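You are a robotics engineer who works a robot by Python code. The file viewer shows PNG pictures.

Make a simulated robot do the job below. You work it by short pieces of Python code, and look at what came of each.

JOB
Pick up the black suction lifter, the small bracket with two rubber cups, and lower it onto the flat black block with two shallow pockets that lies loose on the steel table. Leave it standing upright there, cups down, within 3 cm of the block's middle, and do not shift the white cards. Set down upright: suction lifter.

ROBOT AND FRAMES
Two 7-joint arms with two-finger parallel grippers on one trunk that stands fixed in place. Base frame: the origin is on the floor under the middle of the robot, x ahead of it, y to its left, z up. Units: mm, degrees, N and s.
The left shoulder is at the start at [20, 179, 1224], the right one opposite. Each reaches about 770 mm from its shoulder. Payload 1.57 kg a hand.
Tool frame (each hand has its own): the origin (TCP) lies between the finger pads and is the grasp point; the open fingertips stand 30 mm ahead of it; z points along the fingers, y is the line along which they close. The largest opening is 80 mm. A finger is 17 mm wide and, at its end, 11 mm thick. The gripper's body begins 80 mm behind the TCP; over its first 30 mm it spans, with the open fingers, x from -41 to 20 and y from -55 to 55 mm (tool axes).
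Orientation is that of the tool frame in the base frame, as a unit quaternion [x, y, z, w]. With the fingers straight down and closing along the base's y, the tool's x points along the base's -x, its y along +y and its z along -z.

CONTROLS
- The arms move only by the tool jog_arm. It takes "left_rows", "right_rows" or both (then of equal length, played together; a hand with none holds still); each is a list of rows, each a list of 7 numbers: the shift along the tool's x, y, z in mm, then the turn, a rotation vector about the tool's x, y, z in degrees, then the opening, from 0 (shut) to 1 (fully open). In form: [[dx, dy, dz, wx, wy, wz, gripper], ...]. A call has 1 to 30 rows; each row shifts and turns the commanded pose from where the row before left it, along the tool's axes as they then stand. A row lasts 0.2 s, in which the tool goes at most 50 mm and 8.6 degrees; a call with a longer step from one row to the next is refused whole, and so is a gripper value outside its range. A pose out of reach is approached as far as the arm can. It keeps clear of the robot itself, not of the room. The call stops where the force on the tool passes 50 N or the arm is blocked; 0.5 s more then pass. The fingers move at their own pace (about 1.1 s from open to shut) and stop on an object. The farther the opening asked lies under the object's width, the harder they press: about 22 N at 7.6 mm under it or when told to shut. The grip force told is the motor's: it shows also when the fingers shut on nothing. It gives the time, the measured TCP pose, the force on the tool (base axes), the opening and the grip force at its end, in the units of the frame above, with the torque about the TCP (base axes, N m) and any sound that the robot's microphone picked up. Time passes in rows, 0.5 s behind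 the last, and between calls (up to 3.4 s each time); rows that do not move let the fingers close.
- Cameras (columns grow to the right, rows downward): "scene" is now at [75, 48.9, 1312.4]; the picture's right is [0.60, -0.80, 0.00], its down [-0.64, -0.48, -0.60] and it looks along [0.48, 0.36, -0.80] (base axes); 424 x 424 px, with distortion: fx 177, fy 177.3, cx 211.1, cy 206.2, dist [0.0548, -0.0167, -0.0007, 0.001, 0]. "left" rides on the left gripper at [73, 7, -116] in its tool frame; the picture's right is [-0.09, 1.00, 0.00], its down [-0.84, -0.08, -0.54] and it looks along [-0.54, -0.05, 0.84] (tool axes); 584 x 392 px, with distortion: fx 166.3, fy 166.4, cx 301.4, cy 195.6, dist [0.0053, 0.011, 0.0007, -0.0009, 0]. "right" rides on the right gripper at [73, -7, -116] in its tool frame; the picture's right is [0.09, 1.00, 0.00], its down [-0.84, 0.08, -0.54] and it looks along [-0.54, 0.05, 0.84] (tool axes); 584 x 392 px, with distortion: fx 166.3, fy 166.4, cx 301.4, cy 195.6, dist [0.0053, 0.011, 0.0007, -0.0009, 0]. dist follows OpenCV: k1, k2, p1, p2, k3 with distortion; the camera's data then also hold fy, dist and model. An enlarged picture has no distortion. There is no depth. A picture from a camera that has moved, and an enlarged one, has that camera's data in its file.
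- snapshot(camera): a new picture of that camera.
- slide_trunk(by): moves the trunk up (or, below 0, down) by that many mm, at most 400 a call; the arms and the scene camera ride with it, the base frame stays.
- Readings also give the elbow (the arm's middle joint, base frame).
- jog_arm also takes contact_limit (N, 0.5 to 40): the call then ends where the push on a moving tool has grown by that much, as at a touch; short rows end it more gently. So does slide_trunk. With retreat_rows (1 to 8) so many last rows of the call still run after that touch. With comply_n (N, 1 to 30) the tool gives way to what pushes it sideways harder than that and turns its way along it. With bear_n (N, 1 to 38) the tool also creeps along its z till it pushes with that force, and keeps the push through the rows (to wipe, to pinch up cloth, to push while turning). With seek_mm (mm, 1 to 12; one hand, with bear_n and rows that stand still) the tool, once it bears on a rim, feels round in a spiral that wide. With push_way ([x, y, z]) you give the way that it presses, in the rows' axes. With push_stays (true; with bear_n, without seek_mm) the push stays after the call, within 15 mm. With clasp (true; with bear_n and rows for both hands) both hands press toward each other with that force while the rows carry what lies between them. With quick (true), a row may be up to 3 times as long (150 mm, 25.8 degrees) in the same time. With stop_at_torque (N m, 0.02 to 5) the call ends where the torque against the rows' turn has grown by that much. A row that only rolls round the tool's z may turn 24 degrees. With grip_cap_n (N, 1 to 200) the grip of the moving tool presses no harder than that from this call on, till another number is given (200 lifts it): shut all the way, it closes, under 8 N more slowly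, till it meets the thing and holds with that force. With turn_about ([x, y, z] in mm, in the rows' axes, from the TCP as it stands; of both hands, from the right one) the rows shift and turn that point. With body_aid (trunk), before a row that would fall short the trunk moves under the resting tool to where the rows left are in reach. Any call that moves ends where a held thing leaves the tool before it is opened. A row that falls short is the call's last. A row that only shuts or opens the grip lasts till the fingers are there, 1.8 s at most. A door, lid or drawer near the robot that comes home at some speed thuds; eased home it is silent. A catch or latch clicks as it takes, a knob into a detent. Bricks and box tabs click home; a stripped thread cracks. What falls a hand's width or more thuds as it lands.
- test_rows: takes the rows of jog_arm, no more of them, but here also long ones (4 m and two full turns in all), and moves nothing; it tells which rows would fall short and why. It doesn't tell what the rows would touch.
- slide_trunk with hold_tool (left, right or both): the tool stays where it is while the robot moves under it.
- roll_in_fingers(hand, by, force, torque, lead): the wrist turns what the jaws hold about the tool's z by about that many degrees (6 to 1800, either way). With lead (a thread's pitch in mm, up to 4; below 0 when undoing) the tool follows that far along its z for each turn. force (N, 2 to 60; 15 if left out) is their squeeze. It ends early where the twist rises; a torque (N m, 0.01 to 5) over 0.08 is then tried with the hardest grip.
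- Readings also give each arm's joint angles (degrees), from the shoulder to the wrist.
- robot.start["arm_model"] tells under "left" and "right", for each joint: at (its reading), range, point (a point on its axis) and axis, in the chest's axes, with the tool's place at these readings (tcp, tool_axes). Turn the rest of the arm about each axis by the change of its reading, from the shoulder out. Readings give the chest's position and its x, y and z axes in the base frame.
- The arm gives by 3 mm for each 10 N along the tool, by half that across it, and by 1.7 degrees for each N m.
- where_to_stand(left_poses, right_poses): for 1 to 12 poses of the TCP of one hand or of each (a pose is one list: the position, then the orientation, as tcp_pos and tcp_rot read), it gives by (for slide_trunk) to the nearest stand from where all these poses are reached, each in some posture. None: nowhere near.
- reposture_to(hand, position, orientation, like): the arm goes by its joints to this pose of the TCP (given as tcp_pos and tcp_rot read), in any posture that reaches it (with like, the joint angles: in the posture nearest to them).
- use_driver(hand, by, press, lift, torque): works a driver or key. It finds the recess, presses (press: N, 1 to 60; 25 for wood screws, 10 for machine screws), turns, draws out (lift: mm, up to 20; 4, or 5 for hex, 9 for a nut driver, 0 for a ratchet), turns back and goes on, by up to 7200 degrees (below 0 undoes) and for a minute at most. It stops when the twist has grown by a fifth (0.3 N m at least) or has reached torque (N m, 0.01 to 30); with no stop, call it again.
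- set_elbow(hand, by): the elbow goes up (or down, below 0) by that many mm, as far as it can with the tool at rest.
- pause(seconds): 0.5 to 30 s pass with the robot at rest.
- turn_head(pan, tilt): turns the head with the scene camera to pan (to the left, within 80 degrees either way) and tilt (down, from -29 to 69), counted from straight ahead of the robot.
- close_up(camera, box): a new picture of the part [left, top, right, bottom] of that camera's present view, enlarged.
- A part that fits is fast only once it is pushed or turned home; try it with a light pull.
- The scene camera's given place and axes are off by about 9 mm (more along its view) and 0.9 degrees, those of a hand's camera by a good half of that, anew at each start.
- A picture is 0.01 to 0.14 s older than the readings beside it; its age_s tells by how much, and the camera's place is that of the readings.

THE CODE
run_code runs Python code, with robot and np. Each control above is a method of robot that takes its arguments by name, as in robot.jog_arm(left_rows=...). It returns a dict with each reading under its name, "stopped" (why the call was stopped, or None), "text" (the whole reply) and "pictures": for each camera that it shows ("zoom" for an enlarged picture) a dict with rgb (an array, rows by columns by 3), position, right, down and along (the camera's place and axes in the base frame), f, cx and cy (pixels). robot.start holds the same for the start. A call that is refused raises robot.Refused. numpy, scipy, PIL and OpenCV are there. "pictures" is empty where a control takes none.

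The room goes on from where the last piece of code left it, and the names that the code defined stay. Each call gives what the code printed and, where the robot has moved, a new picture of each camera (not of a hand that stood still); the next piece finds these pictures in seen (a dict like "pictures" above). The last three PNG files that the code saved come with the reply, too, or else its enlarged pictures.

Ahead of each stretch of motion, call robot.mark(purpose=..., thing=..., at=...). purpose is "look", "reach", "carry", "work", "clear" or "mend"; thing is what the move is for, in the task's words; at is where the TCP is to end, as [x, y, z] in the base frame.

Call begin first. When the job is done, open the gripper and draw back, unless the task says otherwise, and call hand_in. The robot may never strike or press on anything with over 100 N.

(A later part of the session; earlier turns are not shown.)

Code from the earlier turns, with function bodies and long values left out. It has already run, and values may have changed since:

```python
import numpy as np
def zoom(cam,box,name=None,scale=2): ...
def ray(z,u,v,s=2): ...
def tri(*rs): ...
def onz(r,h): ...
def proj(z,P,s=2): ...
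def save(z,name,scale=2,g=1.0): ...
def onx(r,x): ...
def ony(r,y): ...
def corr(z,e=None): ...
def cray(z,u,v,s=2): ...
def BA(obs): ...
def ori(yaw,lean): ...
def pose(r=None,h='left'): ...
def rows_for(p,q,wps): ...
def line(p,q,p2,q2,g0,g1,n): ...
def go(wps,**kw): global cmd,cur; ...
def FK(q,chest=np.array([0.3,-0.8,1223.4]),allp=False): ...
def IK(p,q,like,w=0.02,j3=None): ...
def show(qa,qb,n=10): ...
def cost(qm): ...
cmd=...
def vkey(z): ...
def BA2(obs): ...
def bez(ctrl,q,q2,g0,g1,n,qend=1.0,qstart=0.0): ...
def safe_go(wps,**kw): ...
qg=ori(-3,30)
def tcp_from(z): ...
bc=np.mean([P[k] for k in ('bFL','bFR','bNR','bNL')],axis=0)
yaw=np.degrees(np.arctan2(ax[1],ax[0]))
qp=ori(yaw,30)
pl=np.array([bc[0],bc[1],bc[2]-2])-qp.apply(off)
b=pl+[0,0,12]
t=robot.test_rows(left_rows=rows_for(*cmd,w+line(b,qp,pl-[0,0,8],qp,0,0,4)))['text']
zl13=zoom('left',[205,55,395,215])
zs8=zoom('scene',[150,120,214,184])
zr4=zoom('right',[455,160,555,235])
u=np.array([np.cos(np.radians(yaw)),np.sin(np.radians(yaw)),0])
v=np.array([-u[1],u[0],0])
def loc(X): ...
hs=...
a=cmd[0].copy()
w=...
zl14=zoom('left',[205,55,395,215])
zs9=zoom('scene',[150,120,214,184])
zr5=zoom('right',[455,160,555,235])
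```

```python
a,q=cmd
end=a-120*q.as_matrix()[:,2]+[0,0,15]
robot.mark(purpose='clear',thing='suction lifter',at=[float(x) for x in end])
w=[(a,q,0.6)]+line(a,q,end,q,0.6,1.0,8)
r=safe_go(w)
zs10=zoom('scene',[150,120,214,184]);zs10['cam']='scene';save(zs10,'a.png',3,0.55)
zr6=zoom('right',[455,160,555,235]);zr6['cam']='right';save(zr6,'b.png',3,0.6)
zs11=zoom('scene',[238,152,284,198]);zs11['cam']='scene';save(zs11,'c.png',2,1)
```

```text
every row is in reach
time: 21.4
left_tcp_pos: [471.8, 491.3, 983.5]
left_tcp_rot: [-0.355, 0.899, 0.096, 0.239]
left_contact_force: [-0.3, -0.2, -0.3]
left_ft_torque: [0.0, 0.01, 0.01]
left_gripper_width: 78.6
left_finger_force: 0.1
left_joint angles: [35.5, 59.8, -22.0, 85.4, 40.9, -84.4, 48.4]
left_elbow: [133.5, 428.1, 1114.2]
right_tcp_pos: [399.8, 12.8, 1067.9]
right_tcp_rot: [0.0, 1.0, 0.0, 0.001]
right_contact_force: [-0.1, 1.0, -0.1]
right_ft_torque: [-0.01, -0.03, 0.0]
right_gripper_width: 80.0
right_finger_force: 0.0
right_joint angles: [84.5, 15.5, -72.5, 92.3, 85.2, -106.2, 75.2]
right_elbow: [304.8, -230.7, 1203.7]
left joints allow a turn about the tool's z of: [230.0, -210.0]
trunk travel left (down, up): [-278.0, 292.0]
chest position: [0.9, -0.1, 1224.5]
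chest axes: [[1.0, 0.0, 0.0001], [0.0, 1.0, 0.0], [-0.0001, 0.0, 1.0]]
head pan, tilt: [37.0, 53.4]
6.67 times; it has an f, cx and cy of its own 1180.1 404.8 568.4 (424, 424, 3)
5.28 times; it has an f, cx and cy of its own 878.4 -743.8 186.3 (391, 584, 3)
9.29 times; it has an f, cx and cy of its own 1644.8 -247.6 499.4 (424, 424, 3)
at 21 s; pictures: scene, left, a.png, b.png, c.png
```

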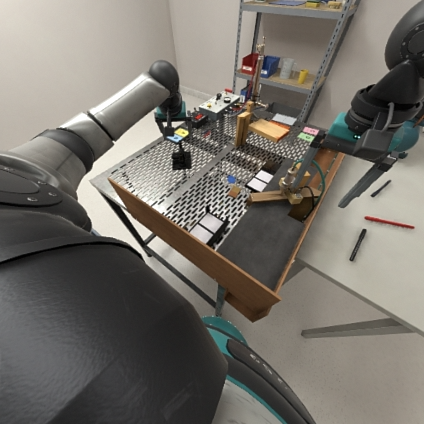

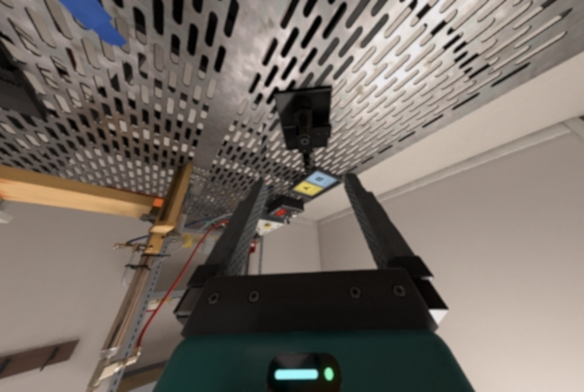

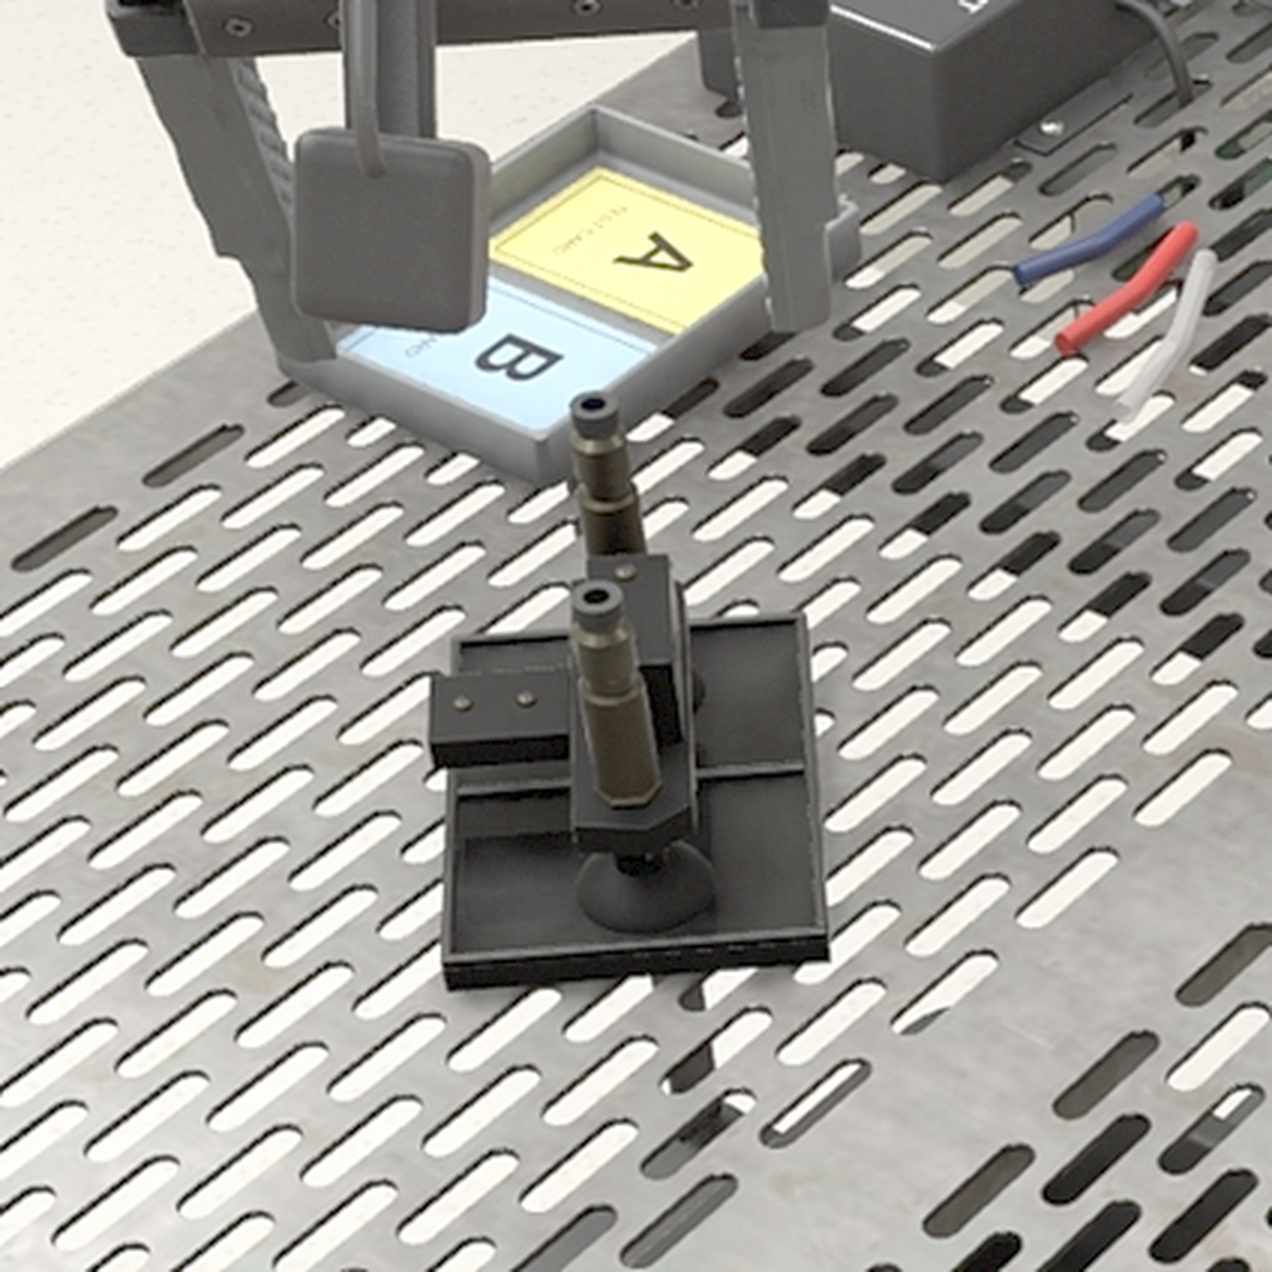

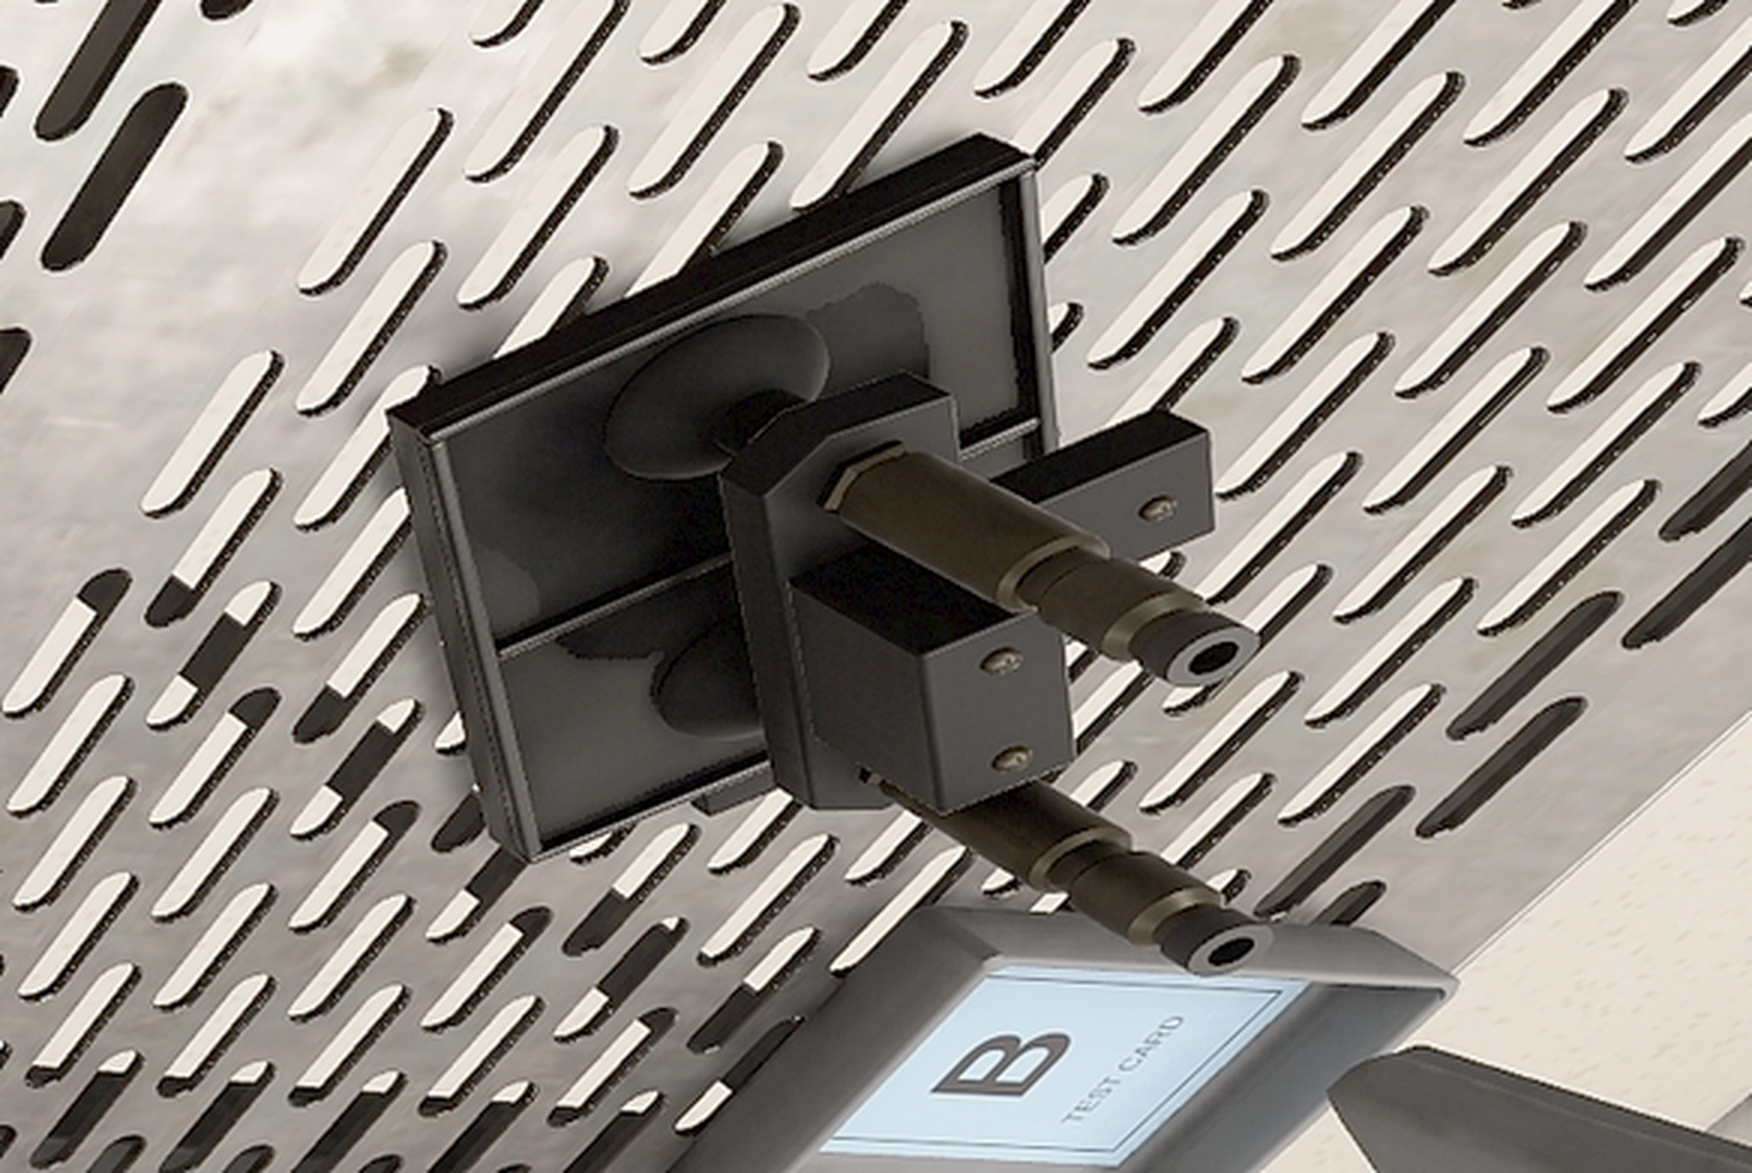

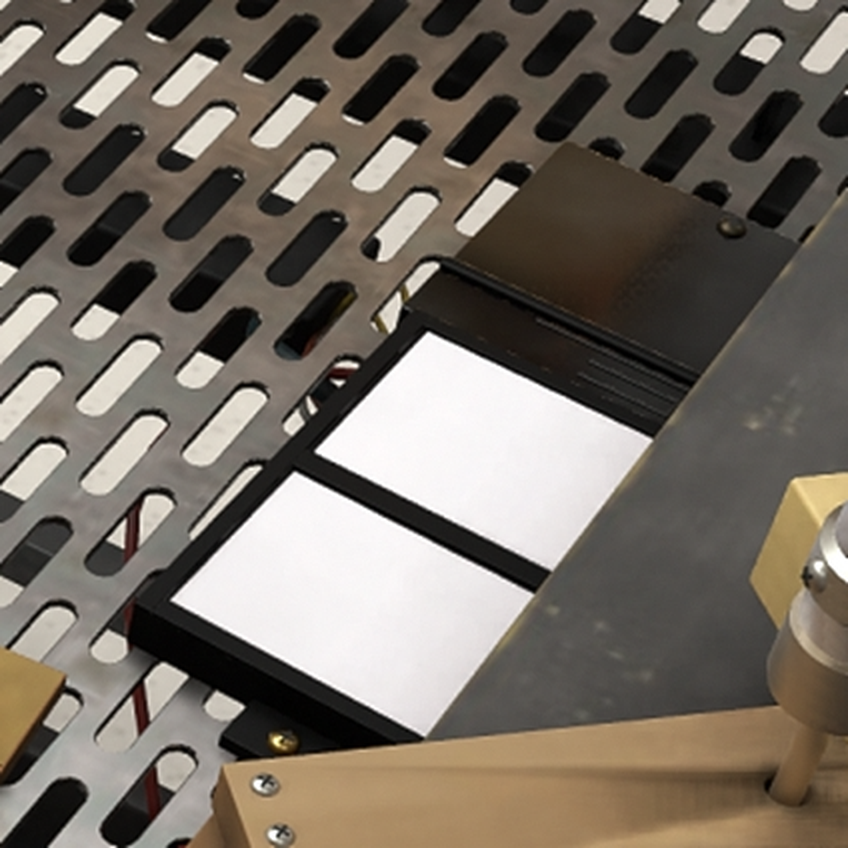

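```python
T=lambda a,b:tri(cray(zs10,*a,3),cray(zr6,*b,3))[0]
s1,s2=T((596,597),(1215,657)),T((594,405),(1232,951))
C=np.mean([T((443,957),(1037,161)),T((805,614),(533,861))],axis=0)
print(loc(s1),loc(s2),loc(C),np.linalg.norm(((s1+s2)/2-C)[:2]))
```

```text
[-37.   -1.9 879.7] [ 32.   -2.1 880.1] [ -0.5  -0.1 806. ] 2.741911551437114
at 21 s; pictures: none, as the robot has not moved
```

Request:
hand_in()

```text
Handed in.
```

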